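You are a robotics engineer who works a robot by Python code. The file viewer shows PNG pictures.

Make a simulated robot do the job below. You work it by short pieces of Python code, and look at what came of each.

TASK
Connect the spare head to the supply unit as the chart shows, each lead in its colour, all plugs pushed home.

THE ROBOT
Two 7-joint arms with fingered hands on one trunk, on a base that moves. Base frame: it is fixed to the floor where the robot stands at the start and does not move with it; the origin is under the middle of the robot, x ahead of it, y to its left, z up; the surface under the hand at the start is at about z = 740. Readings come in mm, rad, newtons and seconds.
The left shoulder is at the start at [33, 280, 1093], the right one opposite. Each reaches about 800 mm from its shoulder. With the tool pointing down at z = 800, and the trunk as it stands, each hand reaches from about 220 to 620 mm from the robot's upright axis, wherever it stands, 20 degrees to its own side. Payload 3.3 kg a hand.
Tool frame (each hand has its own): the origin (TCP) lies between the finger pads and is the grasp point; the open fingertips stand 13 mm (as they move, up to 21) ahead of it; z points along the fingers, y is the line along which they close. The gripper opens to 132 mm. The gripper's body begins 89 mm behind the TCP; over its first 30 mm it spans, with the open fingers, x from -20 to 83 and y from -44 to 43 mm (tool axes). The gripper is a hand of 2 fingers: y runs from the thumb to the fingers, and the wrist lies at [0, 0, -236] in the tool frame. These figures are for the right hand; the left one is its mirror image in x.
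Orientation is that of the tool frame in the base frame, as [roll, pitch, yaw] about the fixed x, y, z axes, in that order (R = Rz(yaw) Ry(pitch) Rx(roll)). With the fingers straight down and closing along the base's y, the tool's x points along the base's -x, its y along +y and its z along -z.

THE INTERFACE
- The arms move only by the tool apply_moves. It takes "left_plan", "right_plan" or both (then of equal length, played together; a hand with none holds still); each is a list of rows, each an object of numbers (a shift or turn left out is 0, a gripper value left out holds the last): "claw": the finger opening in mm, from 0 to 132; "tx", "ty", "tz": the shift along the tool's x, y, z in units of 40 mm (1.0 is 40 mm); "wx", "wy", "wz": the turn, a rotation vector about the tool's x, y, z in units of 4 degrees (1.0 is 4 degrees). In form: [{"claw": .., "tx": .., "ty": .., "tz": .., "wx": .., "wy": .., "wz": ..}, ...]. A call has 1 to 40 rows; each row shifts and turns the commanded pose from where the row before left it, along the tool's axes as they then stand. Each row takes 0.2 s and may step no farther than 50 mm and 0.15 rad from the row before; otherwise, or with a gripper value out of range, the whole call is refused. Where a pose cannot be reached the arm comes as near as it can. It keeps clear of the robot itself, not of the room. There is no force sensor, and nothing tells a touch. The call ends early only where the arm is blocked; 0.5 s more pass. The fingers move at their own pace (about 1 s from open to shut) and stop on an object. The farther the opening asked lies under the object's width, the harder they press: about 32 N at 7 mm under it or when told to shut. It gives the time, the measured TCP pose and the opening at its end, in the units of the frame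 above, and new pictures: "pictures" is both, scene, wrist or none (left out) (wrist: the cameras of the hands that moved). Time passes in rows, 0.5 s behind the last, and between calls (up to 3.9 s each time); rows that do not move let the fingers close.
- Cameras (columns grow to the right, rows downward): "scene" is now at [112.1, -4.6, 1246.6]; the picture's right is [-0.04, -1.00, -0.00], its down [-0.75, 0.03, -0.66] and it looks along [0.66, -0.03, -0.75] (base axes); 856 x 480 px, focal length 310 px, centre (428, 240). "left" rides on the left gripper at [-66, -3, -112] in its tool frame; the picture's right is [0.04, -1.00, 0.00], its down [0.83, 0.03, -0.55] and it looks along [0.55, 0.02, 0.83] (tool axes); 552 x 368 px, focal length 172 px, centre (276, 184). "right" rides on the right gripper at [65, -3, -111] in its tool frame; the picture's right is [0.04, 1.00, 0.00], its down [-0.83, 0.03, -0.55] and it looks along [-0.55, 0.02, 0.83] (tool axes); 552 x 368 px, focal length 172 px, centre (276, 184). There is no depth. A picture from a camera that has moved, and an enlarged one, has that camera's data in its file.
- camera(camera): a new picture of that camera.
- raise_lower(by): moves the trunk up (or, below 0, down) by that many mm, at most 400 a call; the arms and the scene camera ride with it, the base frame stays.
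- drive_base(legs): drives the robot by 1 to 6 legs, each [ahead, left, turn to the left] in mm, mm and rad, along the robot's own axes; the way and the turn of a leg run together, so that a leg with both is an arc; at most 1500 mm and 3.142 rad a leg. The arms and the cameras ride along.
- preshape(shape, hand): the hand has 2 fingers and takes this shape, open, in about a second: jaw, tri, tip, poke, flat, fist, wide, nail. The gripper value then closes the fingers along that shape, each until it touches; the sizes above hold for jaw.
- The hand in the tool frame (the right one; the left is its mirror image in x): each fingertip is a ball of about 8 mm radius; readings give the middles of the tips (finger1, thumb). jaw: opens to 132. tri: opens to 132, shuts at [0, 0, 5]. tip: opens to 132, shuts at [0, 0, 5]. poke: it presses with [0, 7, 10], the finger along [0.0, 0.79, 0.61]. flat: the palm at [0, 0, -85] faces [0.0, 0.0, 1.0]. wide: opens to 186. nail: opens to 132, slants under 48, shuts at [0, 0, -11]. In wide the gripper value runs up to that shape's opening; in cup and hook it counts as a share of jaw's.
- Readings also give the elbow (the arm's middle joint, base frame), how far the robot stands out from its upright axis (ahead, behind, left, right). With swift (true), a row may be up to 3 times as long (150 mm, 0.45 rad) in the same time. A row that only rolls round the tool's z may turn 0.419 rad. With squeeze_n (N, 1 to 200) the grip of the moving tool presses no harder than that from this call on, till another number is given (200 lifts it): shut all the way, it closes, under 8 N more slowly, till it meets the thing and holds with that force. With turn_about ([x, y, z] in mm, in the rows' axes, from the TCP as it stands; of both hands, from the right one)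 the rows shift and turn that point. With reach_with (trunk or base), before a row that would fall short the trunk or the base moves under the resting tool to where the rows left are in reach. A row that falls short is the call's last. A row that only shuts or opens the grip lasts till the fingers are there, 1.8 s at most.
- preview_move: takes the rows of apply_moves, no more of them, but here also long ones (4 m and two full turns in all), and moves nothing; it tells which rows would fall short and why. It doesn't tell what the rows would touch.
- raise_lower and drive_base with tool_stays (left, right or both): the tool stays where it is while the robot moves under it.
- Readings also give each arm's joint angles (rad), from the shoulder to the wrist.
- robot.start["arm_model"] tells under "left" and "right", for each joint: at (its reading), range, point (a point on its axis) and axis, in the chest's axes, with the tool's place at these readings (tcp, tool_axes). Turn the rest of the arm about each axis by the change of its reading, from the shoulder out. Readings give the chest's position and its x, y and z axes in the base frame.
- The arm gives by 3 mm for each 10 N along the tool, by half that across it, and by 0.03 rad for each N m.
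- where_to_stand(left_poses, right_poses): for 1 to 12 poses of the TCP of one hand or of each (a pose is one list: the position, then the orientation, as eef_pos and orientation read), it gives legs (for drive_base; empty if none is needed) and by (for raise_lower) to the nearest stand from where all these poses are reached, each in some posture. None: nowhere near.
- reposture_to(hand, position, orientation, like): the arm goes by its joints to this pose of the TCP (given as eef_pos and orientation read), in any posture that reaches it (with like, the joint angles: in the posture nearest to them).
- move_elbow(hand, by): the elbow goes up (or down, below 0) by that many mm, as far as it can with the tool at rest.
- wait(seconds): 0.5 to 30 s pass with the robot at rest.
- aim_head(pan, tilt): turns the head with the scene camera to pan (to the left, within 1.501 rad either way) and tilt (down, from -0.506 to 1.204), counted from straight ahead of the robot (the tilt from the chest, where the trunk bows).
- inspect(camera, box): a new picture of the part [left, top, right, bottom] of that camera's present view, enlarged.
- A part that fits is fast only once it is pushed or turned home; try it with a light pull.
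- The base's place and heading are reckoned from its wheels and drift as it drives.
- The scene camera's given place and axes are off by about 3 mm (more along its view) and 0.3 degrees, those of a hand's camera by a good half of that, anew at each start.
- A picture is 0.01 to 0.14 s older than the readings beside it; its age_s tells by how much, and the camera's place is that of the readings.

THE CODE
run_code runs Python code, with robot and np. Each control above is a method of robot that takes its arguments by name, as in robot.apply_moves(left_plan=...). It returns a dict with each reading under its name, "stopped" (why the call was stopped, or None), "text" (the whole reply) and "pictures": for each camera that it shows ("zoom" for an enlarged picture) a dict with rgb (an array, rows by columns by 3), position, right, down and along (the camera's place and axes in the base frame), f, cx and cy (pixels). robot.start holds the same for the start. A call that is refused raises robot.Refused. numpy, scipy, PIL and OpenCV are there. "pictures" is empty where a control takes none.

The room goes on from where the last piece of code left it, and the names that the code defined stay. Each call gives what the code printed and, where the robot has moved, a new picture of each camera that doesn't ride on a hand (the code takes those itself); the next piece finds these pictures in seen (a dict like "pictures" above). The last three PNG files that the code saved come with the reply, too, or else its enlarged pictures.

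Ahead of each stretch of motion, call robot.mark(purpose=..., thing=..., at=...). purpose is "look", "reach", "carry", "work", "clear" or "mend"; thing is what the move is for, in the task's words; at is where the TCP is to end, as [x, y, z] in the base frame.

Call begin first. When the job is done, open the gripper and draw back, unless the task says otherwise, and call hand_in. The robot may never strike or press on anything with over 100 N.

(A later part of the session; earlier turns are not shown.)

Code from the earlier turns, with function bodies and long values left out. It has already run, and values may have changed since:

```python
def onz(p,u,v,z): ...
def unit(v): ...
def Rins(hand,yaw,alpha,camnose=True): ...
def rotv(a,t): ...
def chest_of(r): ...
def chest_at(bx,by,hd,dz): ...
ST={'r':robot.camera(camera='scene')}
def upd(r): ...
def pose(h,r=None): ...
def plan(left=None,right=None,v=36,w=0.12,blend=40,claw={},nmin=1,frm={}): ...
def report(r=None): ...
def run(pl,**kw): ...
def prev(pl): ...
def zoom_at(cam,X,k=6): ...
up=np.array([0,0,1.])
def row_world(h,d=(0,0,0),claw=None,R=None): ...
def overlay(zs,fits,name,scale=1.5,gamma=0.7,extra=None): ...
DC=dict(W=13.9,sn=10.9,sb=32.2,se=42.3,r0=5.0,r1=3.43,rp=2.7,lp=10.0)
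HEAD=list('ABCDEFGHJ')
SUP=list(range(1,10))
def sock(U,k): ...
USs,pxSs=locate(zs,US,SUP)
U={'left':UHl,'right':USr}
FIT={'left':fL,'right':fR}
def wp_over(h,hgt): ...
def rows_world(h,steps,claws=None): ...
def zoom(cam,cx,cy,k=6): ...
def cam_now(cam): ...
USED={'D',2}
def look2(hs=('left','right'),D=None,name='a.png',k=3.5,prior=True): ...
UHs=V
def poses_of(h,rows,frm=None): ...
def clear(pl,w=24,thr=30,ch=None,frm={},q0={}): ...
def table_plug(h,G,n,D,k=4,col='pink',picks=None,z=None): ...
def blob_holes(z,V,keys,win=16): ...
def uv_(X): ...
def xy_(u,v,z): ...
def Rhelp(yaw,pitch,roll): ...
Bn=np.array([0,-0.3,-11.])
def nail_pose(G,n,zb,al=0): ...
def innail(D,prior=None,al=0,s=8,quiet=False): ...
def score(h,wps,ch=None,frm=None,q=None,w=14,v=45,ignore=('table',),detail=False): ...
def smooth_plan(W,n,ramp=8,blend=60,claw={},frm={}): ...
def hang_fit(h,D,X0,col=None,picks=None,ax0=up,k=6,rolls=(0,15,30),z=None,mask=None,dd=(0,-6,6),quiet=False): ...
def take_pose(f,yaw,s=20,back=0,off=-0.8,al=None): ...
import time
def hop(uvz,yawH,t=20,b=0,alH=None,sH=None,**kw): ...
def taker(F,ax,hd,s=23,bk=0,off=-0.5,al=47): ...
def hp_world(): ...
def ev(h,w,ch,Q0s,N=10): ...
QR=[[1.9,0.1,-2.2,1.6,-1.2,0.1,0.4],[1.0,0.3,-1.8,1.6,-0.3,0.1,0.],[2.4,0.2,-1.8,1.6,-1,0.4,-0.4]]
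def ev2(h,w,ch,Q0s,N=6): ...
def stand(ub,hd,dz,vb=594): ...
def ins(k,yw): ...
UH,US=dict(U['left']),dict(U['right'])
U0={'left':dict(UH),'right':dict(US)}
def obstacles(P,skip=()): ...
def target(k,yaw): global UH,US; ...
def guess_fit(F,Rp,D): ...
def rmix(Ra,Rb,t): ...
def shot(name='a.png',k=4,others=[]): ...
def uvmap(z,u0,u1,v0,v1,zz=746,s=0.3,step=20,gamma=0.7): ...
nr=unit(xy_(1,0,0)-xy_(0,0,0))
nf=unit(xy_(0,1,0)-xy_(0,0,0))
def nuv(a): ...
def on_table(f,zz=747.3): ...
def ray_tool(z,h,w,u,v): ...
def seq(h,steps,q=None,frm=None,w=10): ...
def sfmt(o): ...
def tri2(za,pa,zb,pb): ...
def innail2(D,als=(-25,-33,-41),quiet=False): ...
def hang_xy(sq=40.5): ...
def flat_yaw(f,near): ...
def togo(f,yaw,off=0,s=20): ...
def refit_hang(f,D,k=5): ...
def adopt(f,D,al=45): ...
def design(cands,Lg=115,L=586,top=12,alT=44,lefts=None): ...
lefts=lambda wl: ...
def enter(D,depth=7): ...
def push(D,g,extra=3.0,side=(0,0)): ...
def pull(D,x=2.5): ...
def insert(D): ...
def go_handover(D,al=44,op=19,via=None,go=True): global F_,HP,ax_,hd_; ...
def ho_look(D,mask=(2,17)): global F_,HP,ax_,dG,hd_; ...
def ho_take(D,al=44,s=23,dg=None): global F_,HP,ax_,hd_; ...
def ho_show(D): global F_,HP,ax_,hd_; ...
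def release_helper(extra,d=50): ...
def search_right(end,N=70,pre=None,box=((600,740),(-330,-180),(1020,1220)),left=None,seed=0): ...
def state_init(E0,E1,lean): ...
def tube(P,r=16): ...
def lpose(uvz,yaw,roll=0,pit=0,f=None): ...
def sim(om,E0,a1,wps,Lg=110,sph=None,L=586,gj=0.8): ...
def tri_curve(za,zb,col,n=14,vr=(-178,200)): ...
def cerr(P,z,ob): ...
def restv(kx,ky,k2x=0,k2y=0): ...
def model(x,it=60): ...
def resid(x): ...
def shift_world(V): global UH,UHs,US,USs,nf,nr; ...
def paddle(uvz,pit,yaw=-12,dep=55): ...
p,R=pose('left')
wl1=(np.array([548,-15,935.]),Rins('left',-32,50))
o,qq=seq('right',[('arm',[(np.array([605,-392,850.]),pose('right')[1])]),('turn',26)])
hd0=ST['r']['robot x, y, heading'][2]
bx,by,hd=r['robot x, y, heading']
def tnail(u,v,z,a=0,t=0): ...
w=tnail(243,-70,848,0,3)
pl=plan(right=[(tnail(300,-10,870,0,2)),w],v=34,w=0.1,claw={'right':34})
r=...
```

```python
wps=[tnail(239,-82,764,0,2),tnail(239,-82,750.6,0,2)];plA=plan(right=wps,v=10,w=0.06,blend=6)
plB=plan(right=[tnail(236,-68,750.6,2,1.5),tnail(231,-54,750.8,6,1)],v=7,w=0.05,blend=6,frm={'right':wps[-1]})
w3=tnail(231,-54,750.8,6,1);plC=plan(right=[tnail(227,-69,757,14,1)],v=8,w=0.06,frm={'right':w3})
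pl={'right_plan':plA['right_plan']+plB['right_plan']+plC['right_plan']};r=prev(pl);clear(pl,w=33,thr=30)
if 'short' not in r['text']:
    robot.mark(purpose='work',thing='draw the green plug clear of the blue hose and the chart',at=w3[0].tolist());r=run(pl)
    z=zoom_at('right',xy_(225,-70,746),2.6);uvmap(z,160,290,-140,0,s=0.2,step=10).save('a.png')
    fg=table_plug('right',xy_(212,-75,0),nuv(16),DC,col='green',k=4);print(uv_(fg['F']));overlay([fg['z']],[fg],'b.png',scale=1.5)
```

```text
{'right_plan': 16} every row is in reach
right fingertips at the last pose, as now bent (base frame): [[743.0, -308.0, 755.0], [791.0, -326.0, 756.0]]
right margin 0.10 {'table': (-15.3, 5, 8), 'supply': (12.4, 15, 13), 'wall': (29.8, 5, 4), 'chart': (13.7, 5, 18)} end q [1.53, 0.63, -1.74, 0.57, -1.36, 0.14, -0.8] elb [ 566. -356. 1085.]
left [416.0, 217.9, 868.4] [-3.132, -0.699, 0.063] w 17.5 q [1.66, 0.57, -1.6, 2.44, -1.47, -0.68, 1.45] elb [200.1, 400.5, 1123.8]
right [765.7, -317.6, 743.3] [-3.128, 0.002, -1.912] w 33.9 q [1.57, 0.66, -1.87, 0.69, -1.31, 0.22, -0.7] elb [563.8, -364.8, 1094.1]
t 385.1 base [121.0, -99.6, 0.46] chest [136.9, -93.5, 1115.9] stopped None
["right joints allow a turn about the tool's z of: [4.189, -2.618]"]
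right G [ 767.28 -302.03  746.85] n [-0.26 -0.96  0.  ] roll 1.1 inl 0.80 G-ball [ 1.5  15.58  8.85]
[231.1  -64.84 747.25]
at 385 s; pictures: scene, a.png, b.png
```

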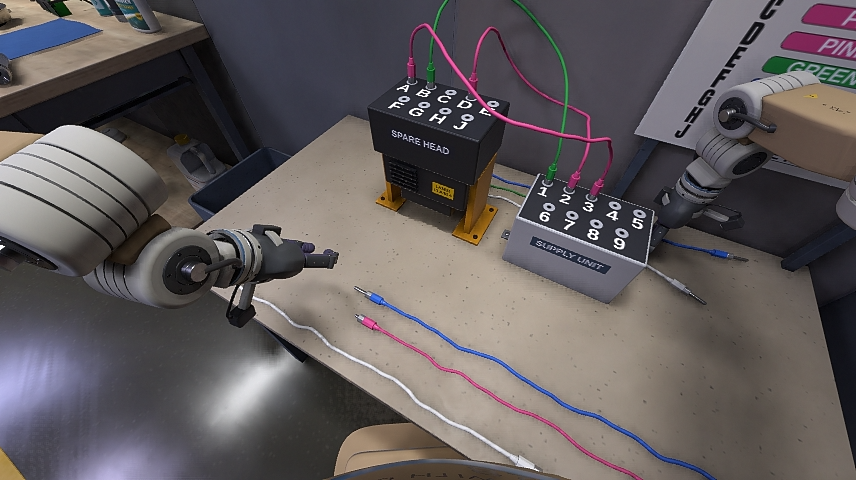

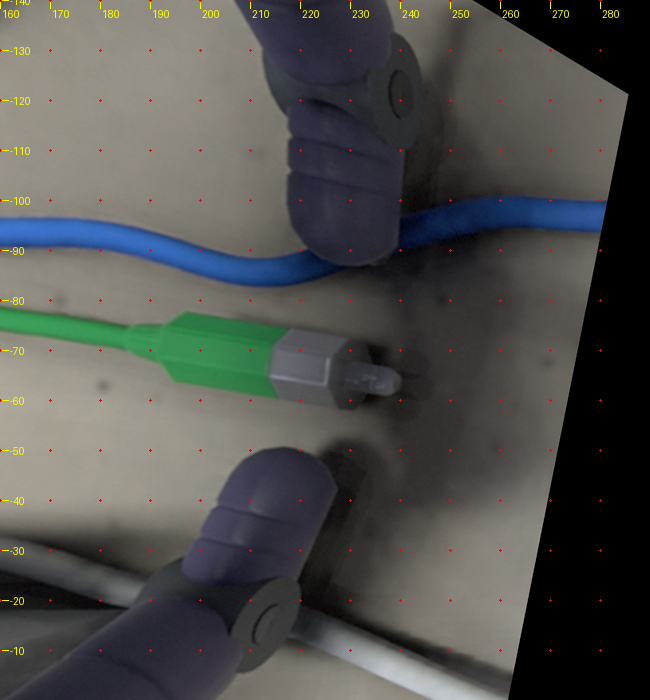

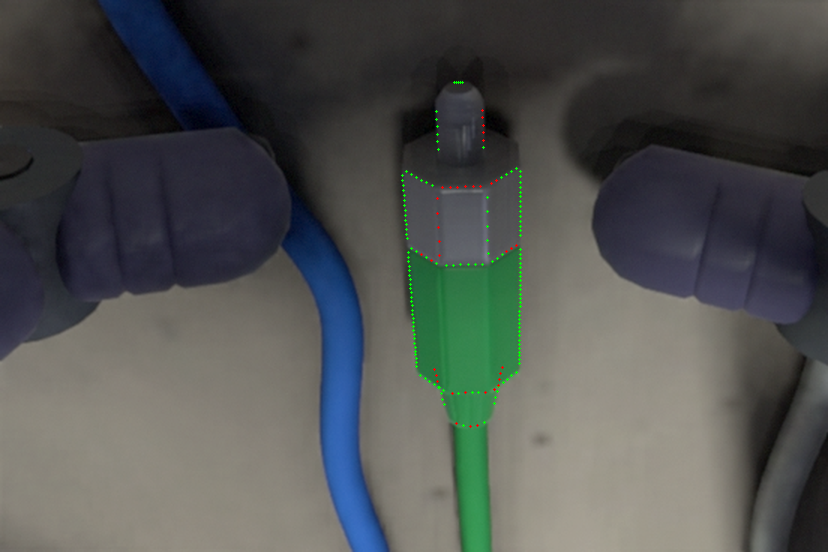

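```python
print(pose('right')[0]+pose('right')[1]@Bn,ST['r']['right_fingertips'])
w1=tnail(225,-64,754.5,10,0.5);w2=tnail(223,-48,753.5,12,0.3);w3=tnail(223,-51.5,754,13,0)
pl={'right_plan':plan(right=[w1],v=5,claw={'right':23})['right_plan']+plan(right=[w2],v=6,frm={'right':w1})['right_plan']+plan(right=[w3],v=6,frm={'right':w2})['right_plan']}
clear(pl,w=23,thr=20);r=run(pl)
z=zoom_at('right',xy_(225,-60,746),2.6);uvmap(z,160,290,-130,10,s=0.2,step=10).save('a.png')
fg=table_plug('right',xy_(212,-55,0),nuv(14),DC,col='green',k=4);print(uv_(fg['F']));overlay([fg['z']],[fg],'b.png',scale=1.5)
```

```text
[ 765.83 -317.67  754.3 ] [[0.0, 24.4, -11.9], [0.6, -26.3, -11.4]]
right margin 0.15 {'table': (-11.6, 5, 8), 'supply': (8.7, 5, 15)} end q [1.56, 0.71, -1.83, 0.82, -1.32, 0.16, -0.64] elb [ 565. -381. 1093.]
left [416.1, 218.1, 868.2] [-3.134, -0.699, 0.063] w 17.5 q [1.66, 0.57, -1.6, 2.44, -1.47, -0.68, 1.45] elb [200.2, 400.8, 1126.7]
right [750.7, -309.9, 742.9] [-3.136, 0.005, -1.902] w 21.2 q [1.61, 0.73, -1.93, 0.92, -1.25, 0.21, -0.56] elb [561.7, -390.8, 1105.6]
t 386.8 base [121.0, -99.6, 0.46] chest [136.9, -93.5, 1116.4] stopped None
["right joints allow a turn about the tool's z of: [3.665, -2.793]"]
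right G [ 758.18 -298.67  746.96] n [-0.33 -0.94  0.  ] roll 0.1 inl 0.80 G-ball [ 7.44 11.21  9.36]
[228.39 -54.06 747.33]
at 387 s; pictures: scene, a.png, b.png
```

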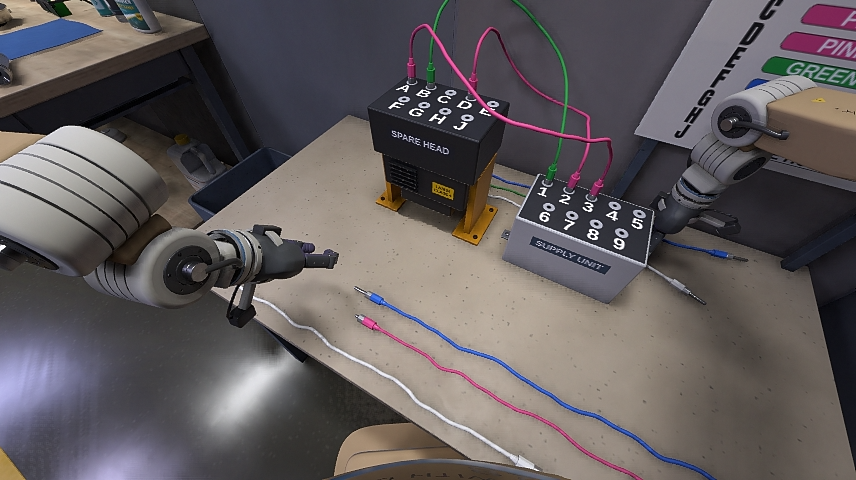

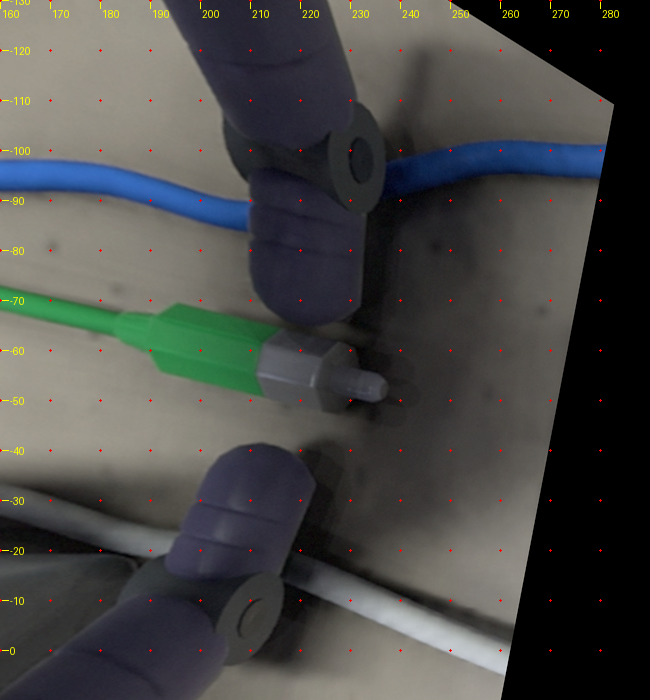

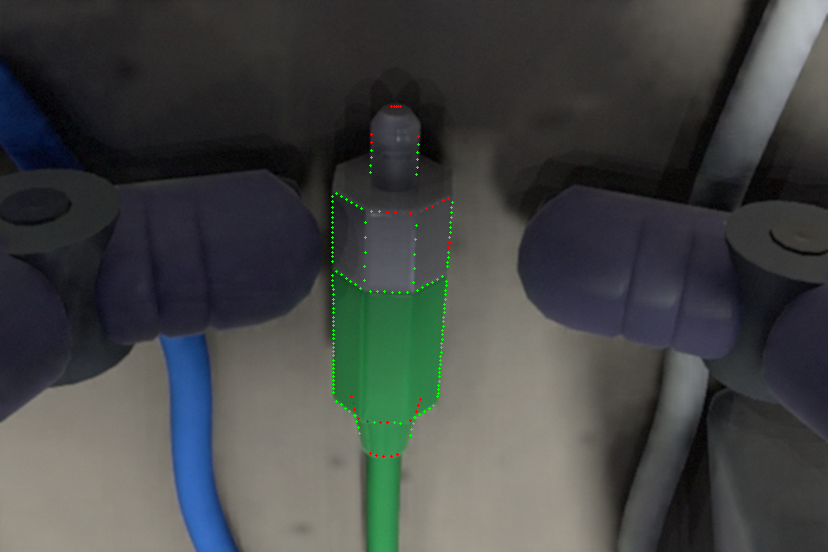

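```python
G=fg['F']+fg['ax']*8.5;w=nail_pose(G,fg['n'],749.0)
robot.mark(purpose='reach',thing='right plug of the second green lead',at=w[0].tolist())
pl=plan(right=[nail_pose(G,fg['n'],752.5),w],v=4,w=0.06,blend=2);pl['right_plan']+=[{},{'claw':0},{},{},{}]+[row_world('right',up*5+nr*1,R=w[1]),row_world('right',up*8+nr*4+nf*1,R=w[1])]
r=run(pl,squeeze_n=20);HP=innail(DC);overlay([HP['z']],[HP],'a.png',scale=1.5)
```

```text
left [415.9, 217.9, 868.3] [-3.132, -0.699, 0.063] w 17.5 q [1.66, 0.57, -1.6, 2.44, -1.47, -0.68, 1.45] elb [200.2, 400.8, 1126.7]
right [752.9, -314.4, 752.5] [3.141, 0.002, -1.915] w 9.5 q [1.63, 0.72, -1.94, 0.87, -1.28, 0.24, -0.58] elb [562.5, -385.4, 1108.5]
t 389.9 base [121.0, -99.6, 0.46] chest [136.8, -93.6, 1116.4] stopped None
["right joints allow a turn about the tool's z of: [3.665, -2.793]"]
helper F_t [  8.68  -0.42 -11.05] alpha -2.8 side -0.3 s 8.7 off 0.4 roll 1 inl 0.72 [[0.0, 10.9, -11.9], [0.2, -13.2, -13.4]]
at 390 s; pictures: scene, a.png
```

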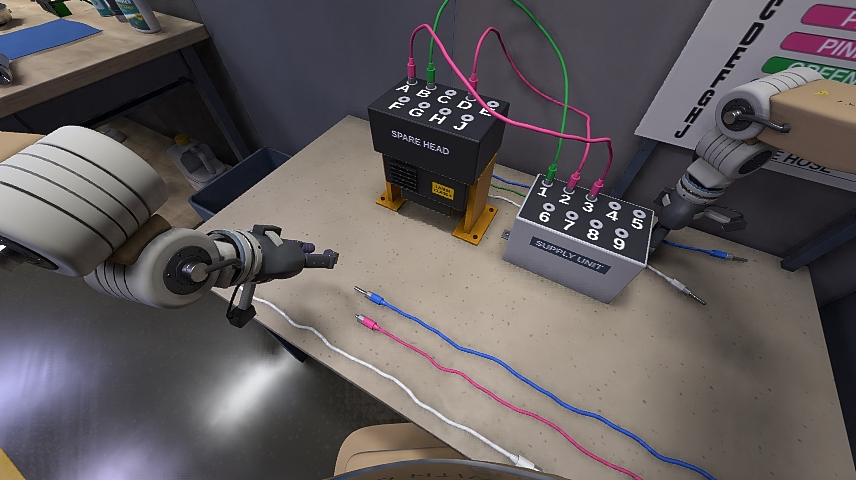

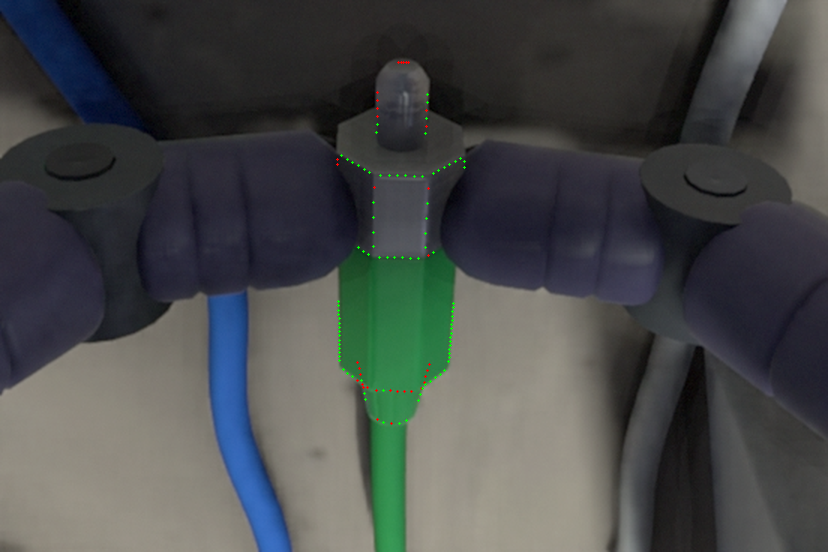

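```python
best=[]
for u1,v1,z1,pit in ((305,15,815,60),(305,25,815,60),(300,15,810,55),(295,25,805,62),(300,5,810,55)):
    o,q=seq('right',[('arm',[(xy_(u1,v1,z1),Rhelp(-5,pit,0))]),('ride',262),('turn',-18)]);print(u1,v1,z1,pit,sfmt(o),q.round(1));best.append((min(min(t[0] for t in o),min(t[1] for t in o[1:])/150),(xy_(u1,v1,z1),Rhelp(-5,pit,0))))
best.sort(key=lambda b:-b[0]);w=best[0][1]
pl=plan(right=[(xy_(262,-38,790),rmix(pose('right')[1],w[1],0.45)),w],v=26,w=0.09,blend=30);r=prev(pl);clear(pl,w=10,thr=50)
```

```text
305 15 815 60 0.19 44 rwall | 9.00 38 rwall | 0.26 48 rwall [ 1.6  0.  -1.8  0.9 -1.  -0.1 -1. ]
305 25 815 60 0.17 42 rwall | 9.00 36 rwall | 0.23 46 rwall [ 1.7  0.1 -1.8  1.  -1.  -0.2 -0.9]
300 15 810 55 0.21 44 rwall | 9.00 38 rwall | 0.31 47 rwall [ 1.6  0.1 -1.8  1.  -0.9 -0.3 -0.9]
295 25 805 62 0.18 53 rwall | 9.00 47 rwall | 0.24 57 rwall [ 1.6  0.  -1.8  0.8 -1.  -0.1 -0.9]
300 5 810 55 0.22 45 rwall | 9.00 39 rwall | 0.33 49 rwall [ 1.6  0.1 -1.8  0.9 -0.9 -0.2 -1. ]
{'right_plan': 10} every row is in reach
right fingertips at the last pose, as now bent (base frame): [[670.0, -379.0, 813.0], [689.0, -381.0, 827.0]]
right margin 0.19 {'table': (2.1, 0, 8), 'supply': (15.6, 0, 15), 'rwall': (45.4, 9, 23), 'chart': (41.3, 0, 18)} end q [1.7, 1.43, -1.87, 2.2, -1.18, -0.71, -0.35] elb [ 464. -560. 1113.]
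at 390 s; pictures: scene
```

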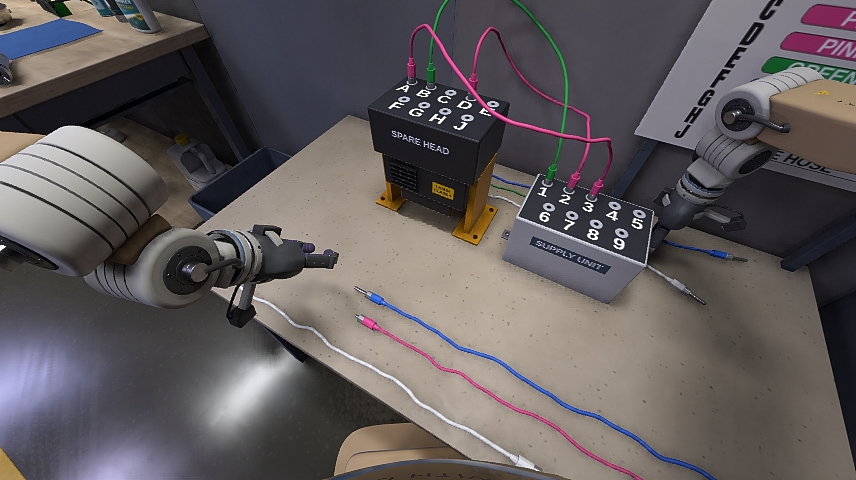

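```python
robot.mark(purpose='carry',thing='green lead, lifted out from behind the units',at=[520,-200,1410])
r=run(pl)
if r['right_grip_width']>6:
    r=upd(robot.raise_lower(by=262));report(r)
    if r['right_grip_width']>6 and r['chest position'][2]>1360:
        r=upd(robot.drive_base(legs=[[0,0,np.radians(-18)-r['robot x, y, heading'][2]]],tool_stays='right'));report(r)
HP=innail(DC,prior=HP);overlay([HP['z'],cam_now('right')],[HP,None],'a.png',scale=1.3)
```

```text
left [415.9, 217.7, 868.3] [-3.134, -0.699, 0.063] w 17.5 q [1.66, 0.58, -1.59, 2.44, -1.47, -0.68, 1.44] elb [197.7, 402.4, 1125.0]
right [685.1, -381.2, 810.4] [-2.536, -0.002, -1.656] w 9.4 q [1.71, 1.43, -1.88, 2.21, -1.2, -0.7, -0.34] elb [463.7, -560.3, 1110.2]
t 392.3 base [121.0, -99.6, 0.46] chest [136.2, -93.1, 1116.6] stopped None
["right joints allow a turn about the tool's z of: [3.316, -2.618]"]
left [416.2, 219.5, 1127.8] [-3.132, -0.699, 0.063] w 17.5 q [1.54, 0.6, -1.52, 2.39, -1.47, -0.68, 1.34] elb [182.5, 400.6, 1375.9]
right [684.0, -381.7, 1070.3] [-2.527, -0.004, -1.655] w 9.4 q [1.01, 1.4, -1.14, 2.16, -1.31, -0.74, -0.38] elb [454.6, -562.5, 1348.7]
t 396.2 base [121.0, -99.6, 0.46] chest [126.9, -98.7, 1380.0] stopped None
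left [554.6, -76.1, 1129.3] [-3.136, -0.697, -0.71] w 17.5 q [1.55, 0.59, -1.53, 2.4, -1.48, -0.68, 1.36] elb [514.4, 212.5, 1373.6]
right [685.8, -381.2, 1072.1] [-2.532, -0.006, -1.652] w 9.2 q [1.35, 0.11, -1.3, 0.91, -1.0, -0.59, -1.31] elb [323.5, -462.0, 1323.3]
t 403.1 base [123.8, -94.3, -0.308] chest [128.0, -100.2, 1379.4] stopped None
helper F_t [ 11.36  -0.41 -15.12] alpha -7.9 side -0.6 s 11.8 off -2.5 roll 1 inl 0.63 [[0.0, 10.9, -11.9], [0.5, -12.9, -11.3]]
at 403 s; pictures: scene, a.png
```

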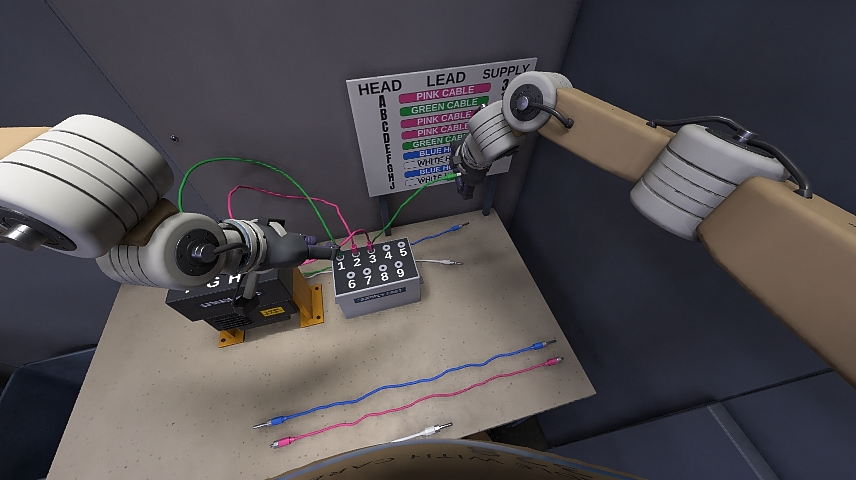

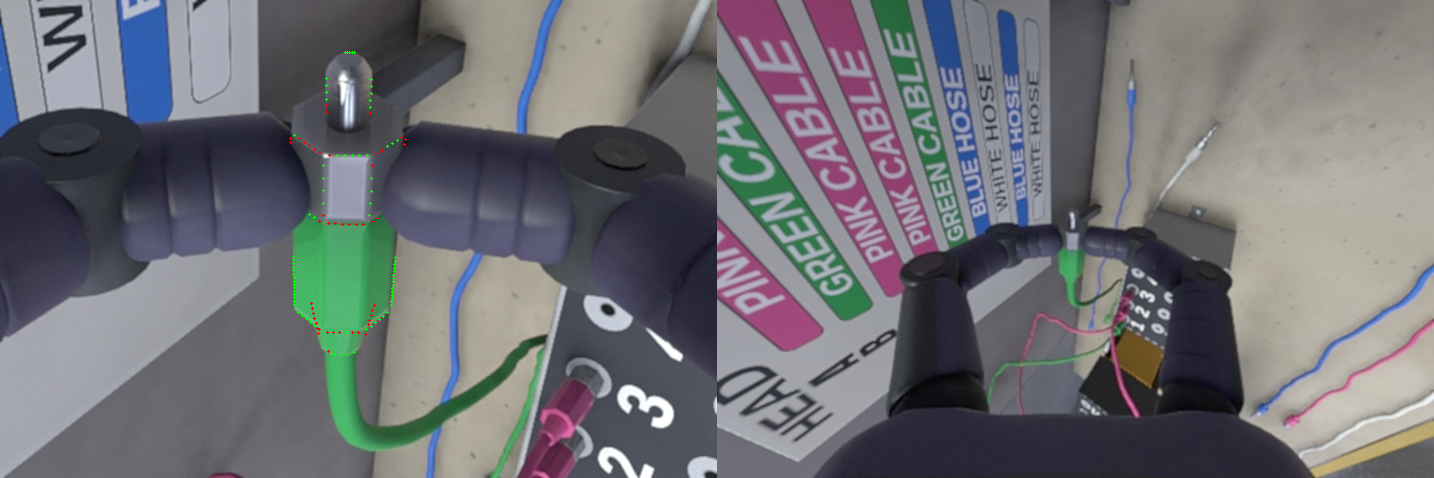

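```python
Rh=Rhelp(12,52,0);plumb=np.array([508,-120,0.]);hp_=plumb+Rh[:,0]*72-unit(Rh[:,2]*[1,1,0])*12;hp_[2]=1352
wl0=(np.array([440,-62,815.]),Rins('left',-45,45))
WR=[(xy_(322,10,1270),Rhelp(-2,52,0)),(xy_(325,45,1352),Rhelp(0,52,0)),(xy_(318,205,1352),Rhelp(5,52,0)),(hp_,Rh)]
pl=smooth_plan({'right':WR,'left':[wl0]},{'right':27,'left':16},ramp={'right':5,'left':4},claw={'left':30},blend=60);r=prev(pl);clear(pl,thr=60)
if 'short' not in r['text']:
    r=run(pl);HP=innail(DC,prior=HP)
    zs=zoom_at('scene',plumb+[0,-30,770],4);overlay([zs,HP['z']],[None,HP],'a.png',scale=1.0)
```

```text
{'right_plan': 27, 'left_plan': 27} every row is in reach
left fingertips at the last pose, as now bent (base frame): [[430.0, -76.0, 811.0], [454.0, -52.0, 811.0]]
right fingertips at the last pose, as now bent (base frame): [[495.0, -197.0, 1354.0], [513.0, -193.0, 1369.0]]
right margin 0.01 {'rwall': (27.0, 17, 23)} end q [2.21, 0.03, -1.37, 1.73, -1.46, 0.03, -0.29] elb [ 285. -425. 1558.]
left margin 0.00 {} end q [-0.24, 0.4, -0.84, 1.65, 0.27, -0.44, -1.32] elb [ 213.  267. 1107.]
left [439.2, -62.0, 814.5] [3.139, -0.787, -0.785] w 28.8 q [0.55, 0.51, -2.14, 1.6, 0.81, -0.73, -0.58] elb [382.4, 240.4, 1144.4]
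right [510.8, -193.5, 1351.8] [-2.477, 0.002, -1.364] w 9.3 q [2.42, 0.06, -1.64, 1.79, -1.15, 0.17, -0.19] elb [246.9, -419.7, 1597.1]
t 409.7 base [123.8, -94.3, -0.308] chest [126.9, -99.1, 1378.6] stopped None
["left joints allow a turn about the tool's z of: [2.618, -4.887]", "right joints allow a turn about the tool's z of: [3.142, -2.967]"]
helper F_t [  9.76  -0.37 -13.23] alpha -11.1 side -0.5 s 10.0 off -0.3 roll 4 inl 0.61 [[0.0, 10.9, -11.9], [0.5, -12.9, -11.3]]
at 413 s; pictures: scene, a.png
```

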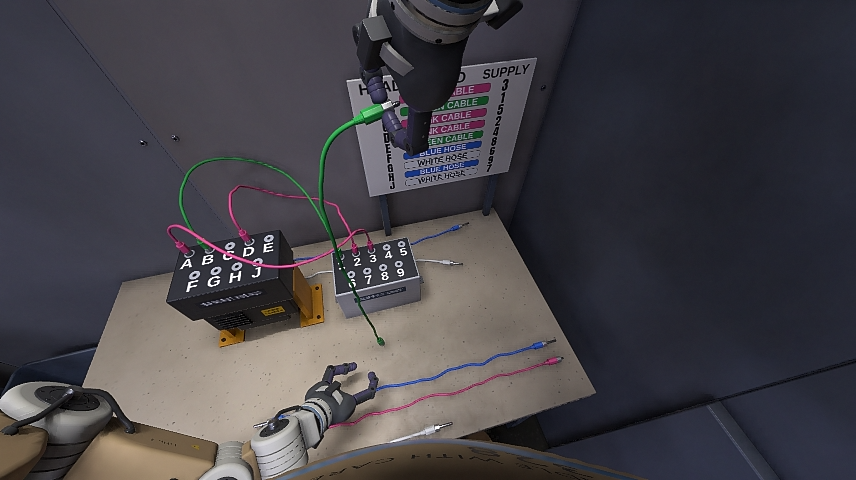

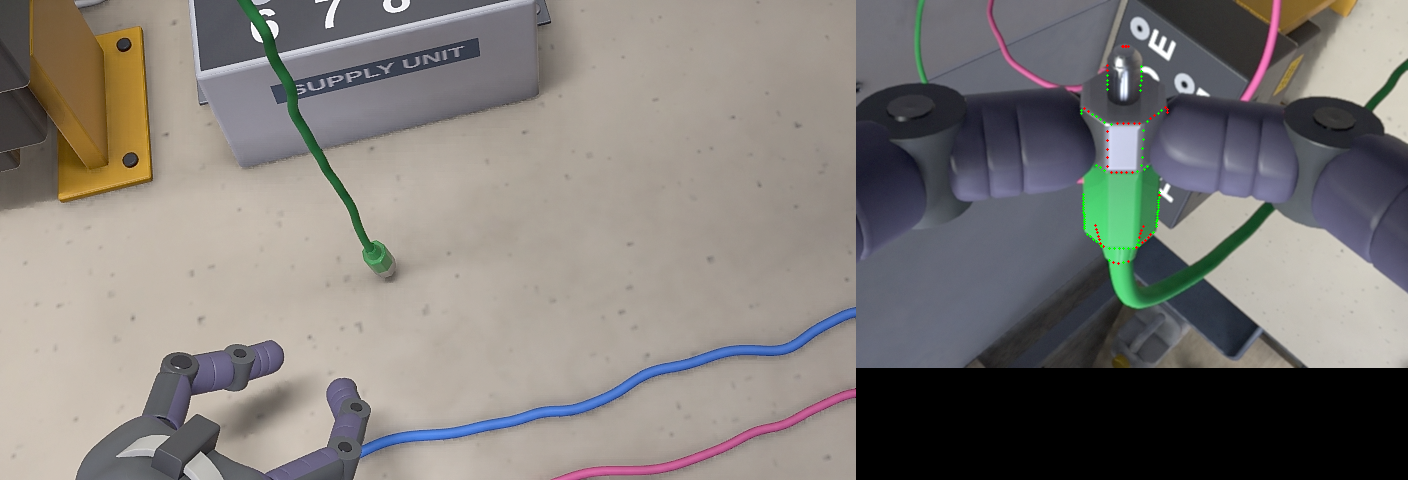

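```python
Xt=onz(zs,391,280,741);dxy=(Xt-hang_xy())*[1,1,0];print(Xt,hang_xy(),dxy);dxy=np.clip(dxy,-35,35)*0.7
steps=[dxy*0.25+up*2.5]*4+[up*2.5]*4+[up*5]*5+[up*3]
r=run({'right_plan':rows_world('right',steps)})
Xh=hang_xy();Xh[2]=808
HF=hang_fit('left',DC,Xh,'green',k=4);overlay([HF['z'],zoom_at('scene',Xh,6)],[HF,None],'a.png',scale=1.0);print(flat_yaw(HF,-35))
```

```text
[ 502.87 -121.37  741.  ] [ 496.31 -110.33 1355.86] [  6.56 -11.05  -0.  ]
left [439.2, -61.9, 814.5] [3.139, -0.787, -0.785] w 28.8 q [0.55, 0.51, -2.14, 1.6, 0.81, -0.73, -0.58] elb [382.4, 240.4, 1144.4]
right [515.2, -201.4, 1398.8] [-2.477, 0.0, -1.366] w 9.2 q [2.5, 0.07, -1.62, 1.64, -1.19, 0.3, -0.31] elb [227.9, -417.9, 1612.4]
t 418.8 base [123.8, -94.3, -0.308] chest [126.8, -98.9, 1378.6] stopped None
["right joints allow a turn about the tool's z of: [3.316, -2.967]"]
blob depth 208.0076 guess 212.1814494446027
hang tip [ 507.98 -114.44  780.  ] tilt [ 0.13 -0.28] flat yaw mod 45: 42.2 inl 0.82 rms 0.31
-47.761247041489696
at 422 s; pictures: scene, a.png
```

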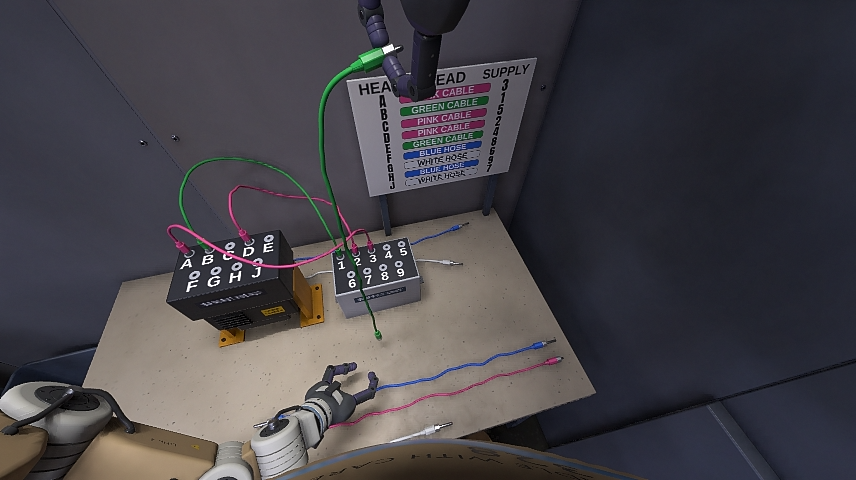

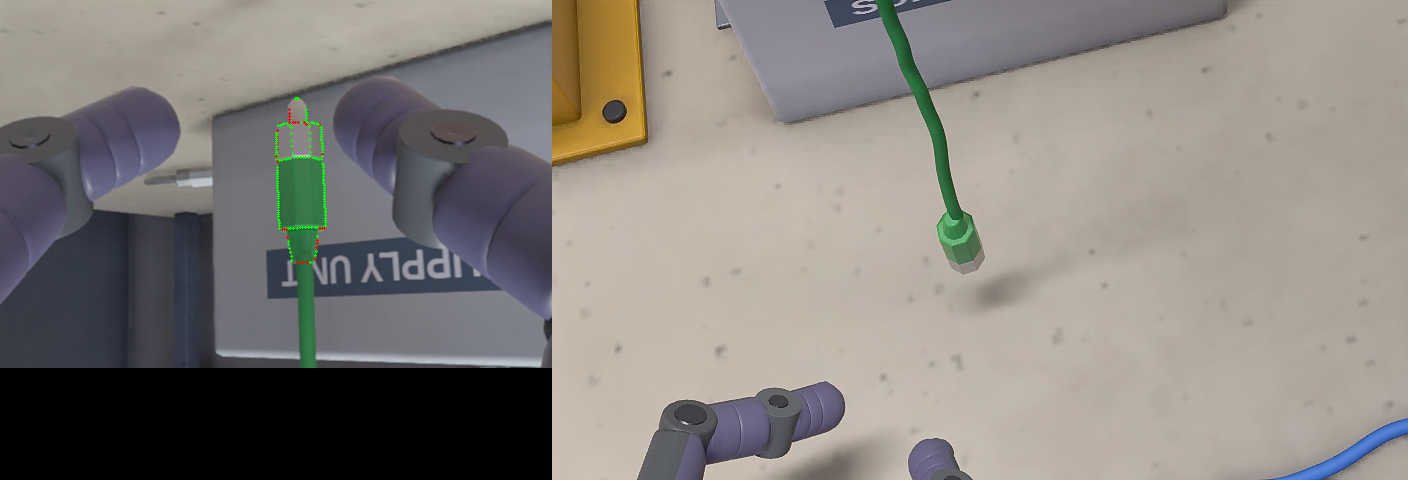

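```python
def grab(D,col,YT,s=20):
    global HF,HP
    w=take_pose(HF,YT,back=3,off=0,s=s);pl=plan(left=[w],v=22,w=0.09);r=prev(pl)
    if 'short' in r['text']:return False
    robot.mark(purpose='reach',thing='hanging plug of the %s lead'%col,at=w[0].tolist());run(pl)
    HF=hang_fit('left',D,HF['F']+HF['ax']*22,col,k=5 if D['lp']<15 else 3.6,ax0=HF['ax']);YT=flat_yaw(HF,YT);ok=False
    for i in range(3):
        w,e=togo(HF,YT,s=s)
        if HF['inl']<0.55:break
        if abs(e[0])<1.3 and abs(e[1])<3 and abs(e[2])<2.5:ok=True;break
        if i==2 or np.abs(e).max()>14:break
        run(plan(left=[w],v=6));HF=refit_hang(HF,D)
    if ok:
        run({'left_plan':[{'claw':0},{},{}]});adopt(HF,D);HP=innail(D,prior=HP);overlay([FIT['left']['z'],HP['z']],[FIT['left'],HP],'a.png',scale=1.2)
    else: overlay([HF['z']],[HF],'a.png')
    return ok
print(grab(DC,'green',-47.8))
```

```text
{'left_plan': 6} every row is in reach
left fingertips at the last pose, as now bent (base frame): [[490.0, -127.0, 810.0], [524.0, -96.0, 810.0]]
left [504.0, -110.1, 814.1] [-3.14, -0.782, -0.832] w 28.8 q [0.67, 0.46, -1.98, 1.45, 0.43, -0.65, -0.38] elb [412.6, 211.8, 1159.1]
right [515.0, -201.5, 1398.7] [-2.477, 0.0, -1.364] w 9.2 q [2.5, 0.07, -1.62, 1.65, -1.19, 0.3, -0.31] elb [227.9, -417.9, 1612.4]
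t 425.4 base [123.8, -94.3, -0.308] chest [127.2, -99.3, 1378.6] stopped None
["left joints allow a turn about the tool's z of: [3.142, -4.887]"]
blob depth 136.29489 guess 135.5984533068266
hang tip [ 508.91 -118.65  781.11] tilt [-0.47  0.67] flat yaw mod 45: 39.6 inl 0.79 rms 0.28
  inl 0.79 to go: ahead 5.4 side 1.9 up 0.4
left [506.3, -113.7, 813.8] [-3.141, -0.799, -0.877] w 28.8 q [0.68, 0.45, -1.99, 1.43, 0.43, -0.6, -0.39] elb [409.3, 212.5, 1158.5]
right [515.2, -201.5, 1398.6] [-2.477, 0.0, -1.364] w 9.2 q [2.5, 0.07, -1.62, 1.65, -1.19, 0.3, -0.31] elb [227.9, -417.9, 1612.4]
t 426.1 base [123.8, -94.3, -0.308] chest [127.3, -99.3, 1378.6] stopped None
["left joints allow a turn about the tool's z of: [2.967, -4.887]"]
  inl 0.72 to go: ahead 0.4 side -0.8 up -0.2
left [506.1, -113.8, 813.8] [3.141, -0.8, -0.877] w 9.8 q [0.68, 0.45, -1.99, 1.43, 0.43, -0.6, -0.39] elb [409.3, 212.5, 1158.5]
right [515.1, -201.5, 1398.7] [-2.477, 0.0, -1.364] w 9.2 q [2.5, 0.07, -1.62, 1.65, -1.19, 0.3, -0.31] elb [227.9, -417.9, 1612.4]
t 427.7 base [123.8, -94.3, -0.308] chest [127.2, -99.2, 1378.6] stopped None
["left joints allow a turn about the tool's z of: [2.967, -4.887]"]
left tip_t [-21.52   1.1   24.71] alpha 44.7 side -1.8 s 19.2 off -1.4 roll -3 inl 0.64 rms 0.38 
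[[-0.2, 12.1, 4.0], [-0.1, -10.1, 3.4]]
helper F_t [  9.94  -0.3  -14.09] alpha -14.7 side -0.3 s 10.4 off -0.5 roll 4 inl 0.66 [[0.0, 10.9, -11.9], [0.5, -12.9, -11.3]]
True
at 430 s; pictures: scene, a.png
```

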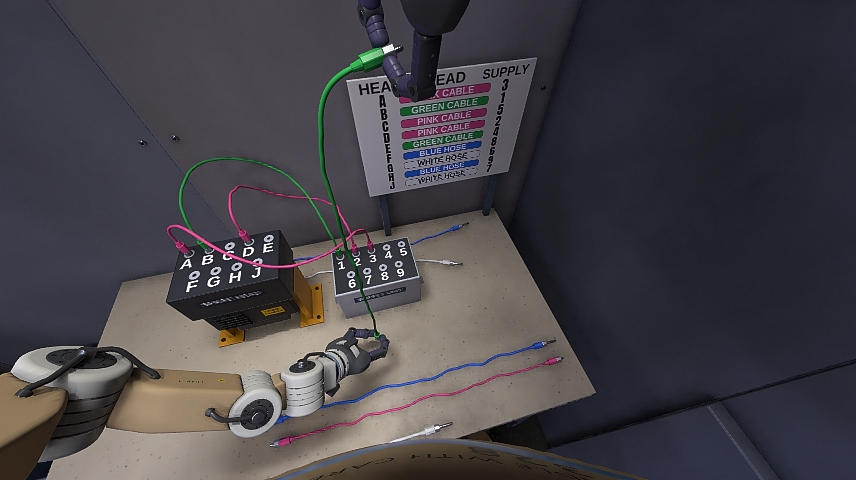

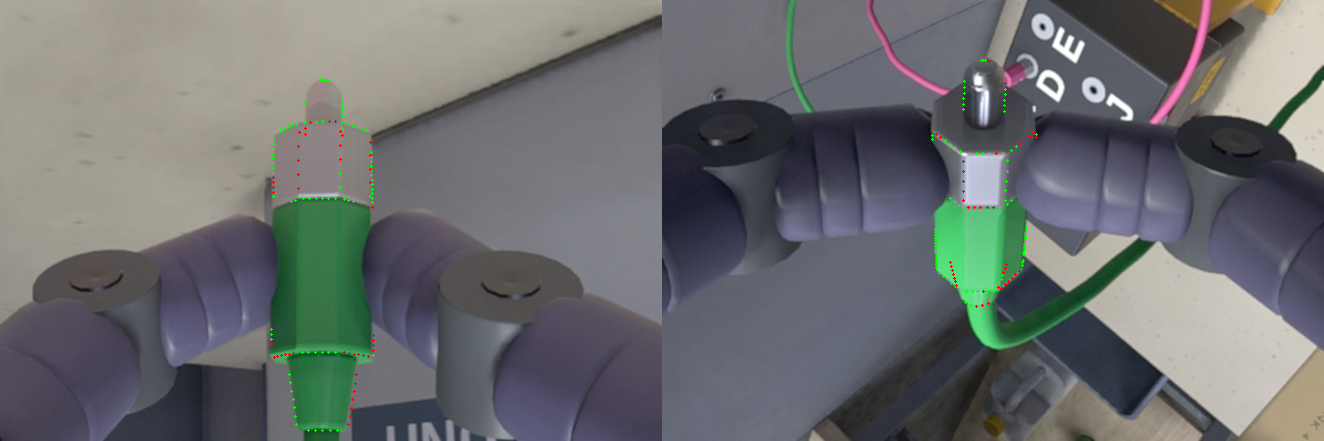

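```python
print(tri_curve(zoom('scene',270,250,4),cam_now('right'),'pink',n=24,vr=(20,220)))
target('E',-8);ch=chest_of(ST['r'])
lefts=lambda wl:[(xy_(10,185,1010),Rins('left',-38,45)),(xy_(-35,120,1115),Rins('left',-26,45)),(wl[0]+[-22,-8,75],wl[1]),wl]
print(score('left',lefts(wp_over('left',11))))
t0=time.time()
DS=design([((u,v,z),yw,t,b) for u,v,z in ((150,50,1290),(190,70,1260),(120,50,1320),(190,50,1320)) for yw in (40,55) for t in (30,45) for b in (15,25)],lefts=lefts,top=14,Lg=124);print(time.time()-t0)
```

```text
[[-158, 25, 1031], [-75, 138, 1058], [-57, 136, 1052], [-38, 132, 1045], [34, 176, 1230], [12, 115, 1049], [51, 155, 1161], [50, 90, 1057], [56, 72, 1036]]
(np.float64(-0.6060164026256888), np.float64(0.48476879767833125), 'plugD', array([ 0.5 ,  0.66, -0.53,  1.78, -0.74, -1.13, -0.01]))
26 reachable
((150, 50, 1290), 55, 45, 15) R 0.63/95 L 0.79/178 mid [-105. -130. 1186.] [  21. -125. 1288.] tq 13 tw -95 maxd 532 n 18
((150, 50, 1290), 55, 45, 25) R 0.63/95 L 0.72/172 mid [ -94. -133. 1178.] [  35. -133. 1276.] tq 13 tw -102 maxd 532 n 18
((120, 50, 1320), 40, 45, 15) R 0.61/102 L 0.74/165 mid [-107. -126. 1194.] [   9. -133. 1310.] tq 15 tw -105 maxd 534 n 18
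((120, 50, 1320), 55, 45, 25) R 0.57/115 L 0.70/187 mid [-116. -126. 1195.] [   0. -130. 1310.] tq 13 tw -112 maxd 534 n 18
((120, 50, 1320), 55, 45, 15) R 0.56/116 L 0.74/194 mid [-131. -118. 1205.] [ -19. -119. 1324.] tq 13 tw -104 maxd 534 n 18
((120, 50, 1320), 55, 30, 15) R 0.69/78 L 0.62/195 mid [-121. -102. 1220.] [ -13. -107. 1347.] tq 14 tw -117 maxd 535 n 18
((120, 50, 1320), 55, 30, 25) R 0.69/78 L 0.52/186 mid [-103. -114. 1206.] [  12. -124. 1327.] tq 14 tw -128 maxd 537 n 19
((150, 50, 1290), 40, 45, 15) R 0.70/77 L 0.77/157 mid [ -86. -132. 1178.] [  43. -135. 1278.] tq 15 tw -96 maxd 532 n 18
((190, 50, 1320), 55, 45, 15) R 0.70/76 L 0.75/186 mid [ -79. -113. 1199.] [  47. -109. 1309.] tq 14 tw -103 maxd 534 n 18
((190, 50, 1320), 55, 45, 25) R 0.71/75 L 0.59/182 mid [ -69. -115. 1192.] [  60. -118. 1298.] tq 15 tw -112 maxd 535 n 18
((120, 50, 1320), 40, 30, 15) R 0.70/74 L 0.63/175 mid [-100. -110. 1211.] [  11. -119. 1335.] tq 16 tw -116 maxd 537 n 19
((120, 50, 1320), 40, 45, 25) R 0.63/98 L 0.47/140 mid [ -94. -129. 1187.] [  26. -139. 1299.] tq 15 tw -114 maxd 536 n 19
((150, 50, 1290), 40, 45, 25) R 0.71/74 L 0.46/140 mid [ -76. -132. 1172.] [  56. -139. 1268.] tq 15 tw -105 maxd 534 n 19
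((190, 70, 1260), 55, 45, 25) R 0.49/66 L 0.70/178 mid [ -63. -130. 1163.] [  79. -114. 1243.] tq 13 tw -95 maxd 530 n 18
6.288224458694458
at 433 s; pictures: 876_zoom.png
```

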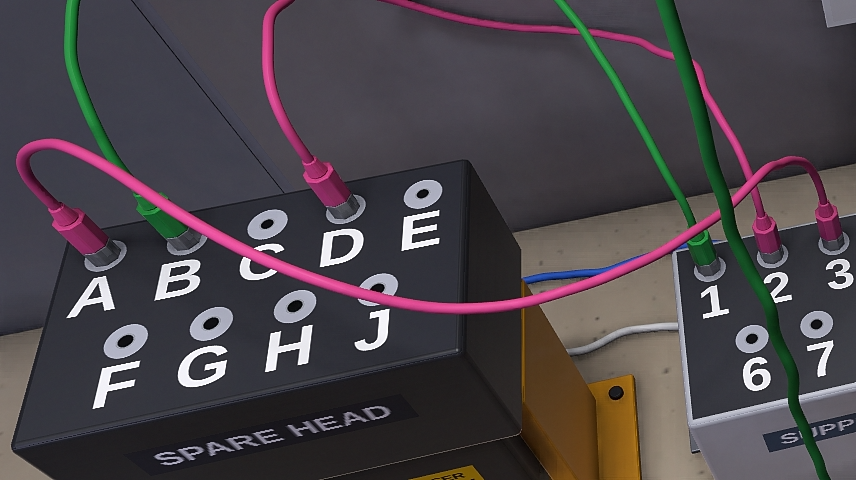

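```python
ha,hb=hop((160,50,1295),48,42,18,alT=44);wl=wp_over('left',11)
for ws in ([(40,190,1010,-38),(20,140,1112,-28),(-70,50,1110,-14)],[(60,185,1010,-40),(50,130,1108,-32),(-60,40,1110,-16)],[(40,190,1010,-30),(20,140,1112,-15),(-70,50,1110,-8)]):
    WL=[(xy_(u,v,z),Rins('left',y,45)) for u,v,z,y in ws]+[(wl[0]+up*50+nf*8,wl[1]),wl]
    pl=plan(left=WL,right=[ha],v=36,w=0.12,blend=50);r=prev(pl);clear(pl,w=10,thr=40)
    if 'short' not in r['text']:break
print([uv_(p+R@FIT['left']['tipt']).round().astype(int).tolist() for p,R in poses_of('left',pl['left_plan'])])
```

```text
{'left_plan': 17, 'right_plan': 17} every row is in reach
left fingertips at the last pose, as now bent (base frame): [[731.0, 31.0, 1031.0], [733.0, 54.0, 1031.0]]
right fingertips at the last pose, as now bent (base frame): [[653.0, -226.0, 1306.0], [669.0, -244.0, 1301.0]]
left margin 0.00 {'head': (30.1, 16, 0), 'plugD': (1.8, 16, 2)} end q [0.49, 0.65, -0.52, 1.78, -0.74, -1.13, -0.03] elb [ 408.  278. 1178.]
right margin 0.29 {} end q [1.63, 0.33, -1.43, 1.28, -0.64, 0.2, 0.18] elb [ 307. -521. 1401.]
[[53, 208, 795], [52, 205, 822], [49, 201, 857], [47, 198, 892], [45, 194, 928], [42, 188, 963], [38, 178, 996], [32, 163, 1029], [23, 145, 1058], [4, 121, 1075], [-21, 96, 1078], [-46, 71, 1077], [-73, 48, 1072], [-100, 28, 1061], [-122, 13, 1038], [-128, 5, 1014], [-128, 3, 1000]]
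at 433 s; pictures: scene
```

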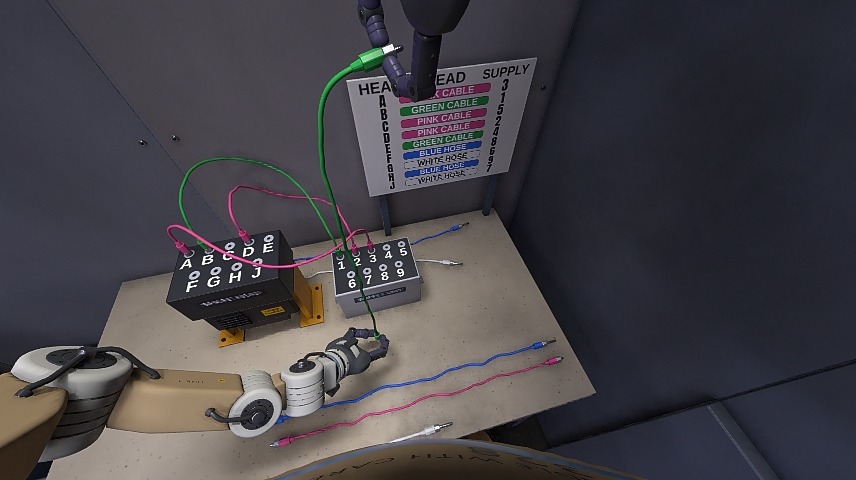

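```python
def refix():
    out=[]
    for V,keys,k0 in ((USs,[k for k in SUP if k not in USED],7),(UHs,[k for k in HEAD if k not in USED],'H')):
        if len(keys)<1:continue
        z=zoom_at('scene',sock(V,k0),6);px=blob_holes(z,V,keys,22)
        for k,uv in px.items():out.append((sock(V,k),onz(z,*uv,V['o'][2])))
    A=np.array([o[0][:2] for o in out]);Bq=np.array([o[1][:2] for o in out]);d=Bq-A;ok=np.linalg.norm(d-np.median(d,0),axis=1)<4.5;A,Bq=A[ok],Bq[ok]
    a_,b_=A-A.mean(0),Bq-Bq.mean(0);ang=np.arctan2((a_[:,0]*b_[:,1]-a_[:,1]*b_[:,0]).sum(),(a_*b_).sum()) if np.ptp(A[:,1])>150 else 0
    Rz_=rotv(up,ang);o=U0['right']['o'];o2=Rz_@(o-np.r_[A.mean(0),0])+np.r_[Bq.mean(0),0];print('refix',len(A),'holes, shift',o2-o,'turn %.2f'%np.degrees(ang))
    return dict(o=o2,th=U0['right']['th']+ang)
V=refix()
if np.linalg.norm(V['o']-U0['right']['o'])<15:
    shift_world(V);U['left']=dict(UH);wl=wp_over('left',13)
    WL=[(xy_(u,v,z),Rins('left',y,45)) for u,v,z,y in ws]+[(wl[0]+up*50+nf*8,wl[1]),wl]
    pl=plan(left=WL,right=[ha],v=36,w=0.12,blend=50);r=prev(pl)
    if 'short' not in r['text']:
        robot.mark(purpose='carry',thing='green lead plug to head socket E',at=wl[0].tolist())
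        r=run(pl);d=look2(('left',))['left'];HP=innail(DC,prior=HP);overlay([cam_now('left')],[None],'b.png',scale=1.6)
```

```text
refix 12 holes, shift [-0.81  3.02  0.  ] turn 0.38
{'left_plan': 17, 'right_plan': 17} every row is in reach
left fingertips at the last pose, as now bent (base frame): [[729.0, 34.0, 1033.0], [732.0, 57.0, 1033.0]]
right fingertips at the last pose, as now bent (base frame): [[653.0, -226.0, 1306.0], [669.0, -244.0, 1301.0]]
left [728.2, 46.7, 1036.3] [3.103, -0.791, -0.115] w 9.6 q [0.23, 0.23, -0.09, 1.84, -0.16, -1.27, -1.08] elb [332.8, 196.4, 1110.9]
right [668.3, -225.9, 1298.5] [2.665, 1.042, -2.816] w 9.2 q [1.64, 0.33, -1.42, 1.3, -0.65, 0.18, 0.18] elb [302.6, -524.1, 1402.6]
t 438.9 base [123.8, -94.3, -0.308] chest [127.7, -100.8, 1380.4] stopped None
["left joints allow a turn about the tool's z of: [4.189, -1.745]", "right joints allow a turn about the tool's z of: [3.665, -3.84]"]
left tip_t [-21.13   1.18  24.83] alpha 44.2 side -1.7 s 19.0 off -0.7 roll -2 inl 0.70 rms 0.34 
holes ['C', 'H', 'J', 'E'] o [746.8  206.39 990.12] th -5.45 rms 0.068
left tip minus hole [-0.71 -0.9  13.74] tilt deg [ 0.47 -0.25]
helper F_t [  9.5   -0.16 -13.64] alpha -14.5 side -0.2 s 9.9 off -0.2 roll 0 inl 0.63 [[0.0, 10.9, -11.9], [0.1, -11.9, -13.2]]
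at 439 s; pictures: scene, a.png, b.png
```

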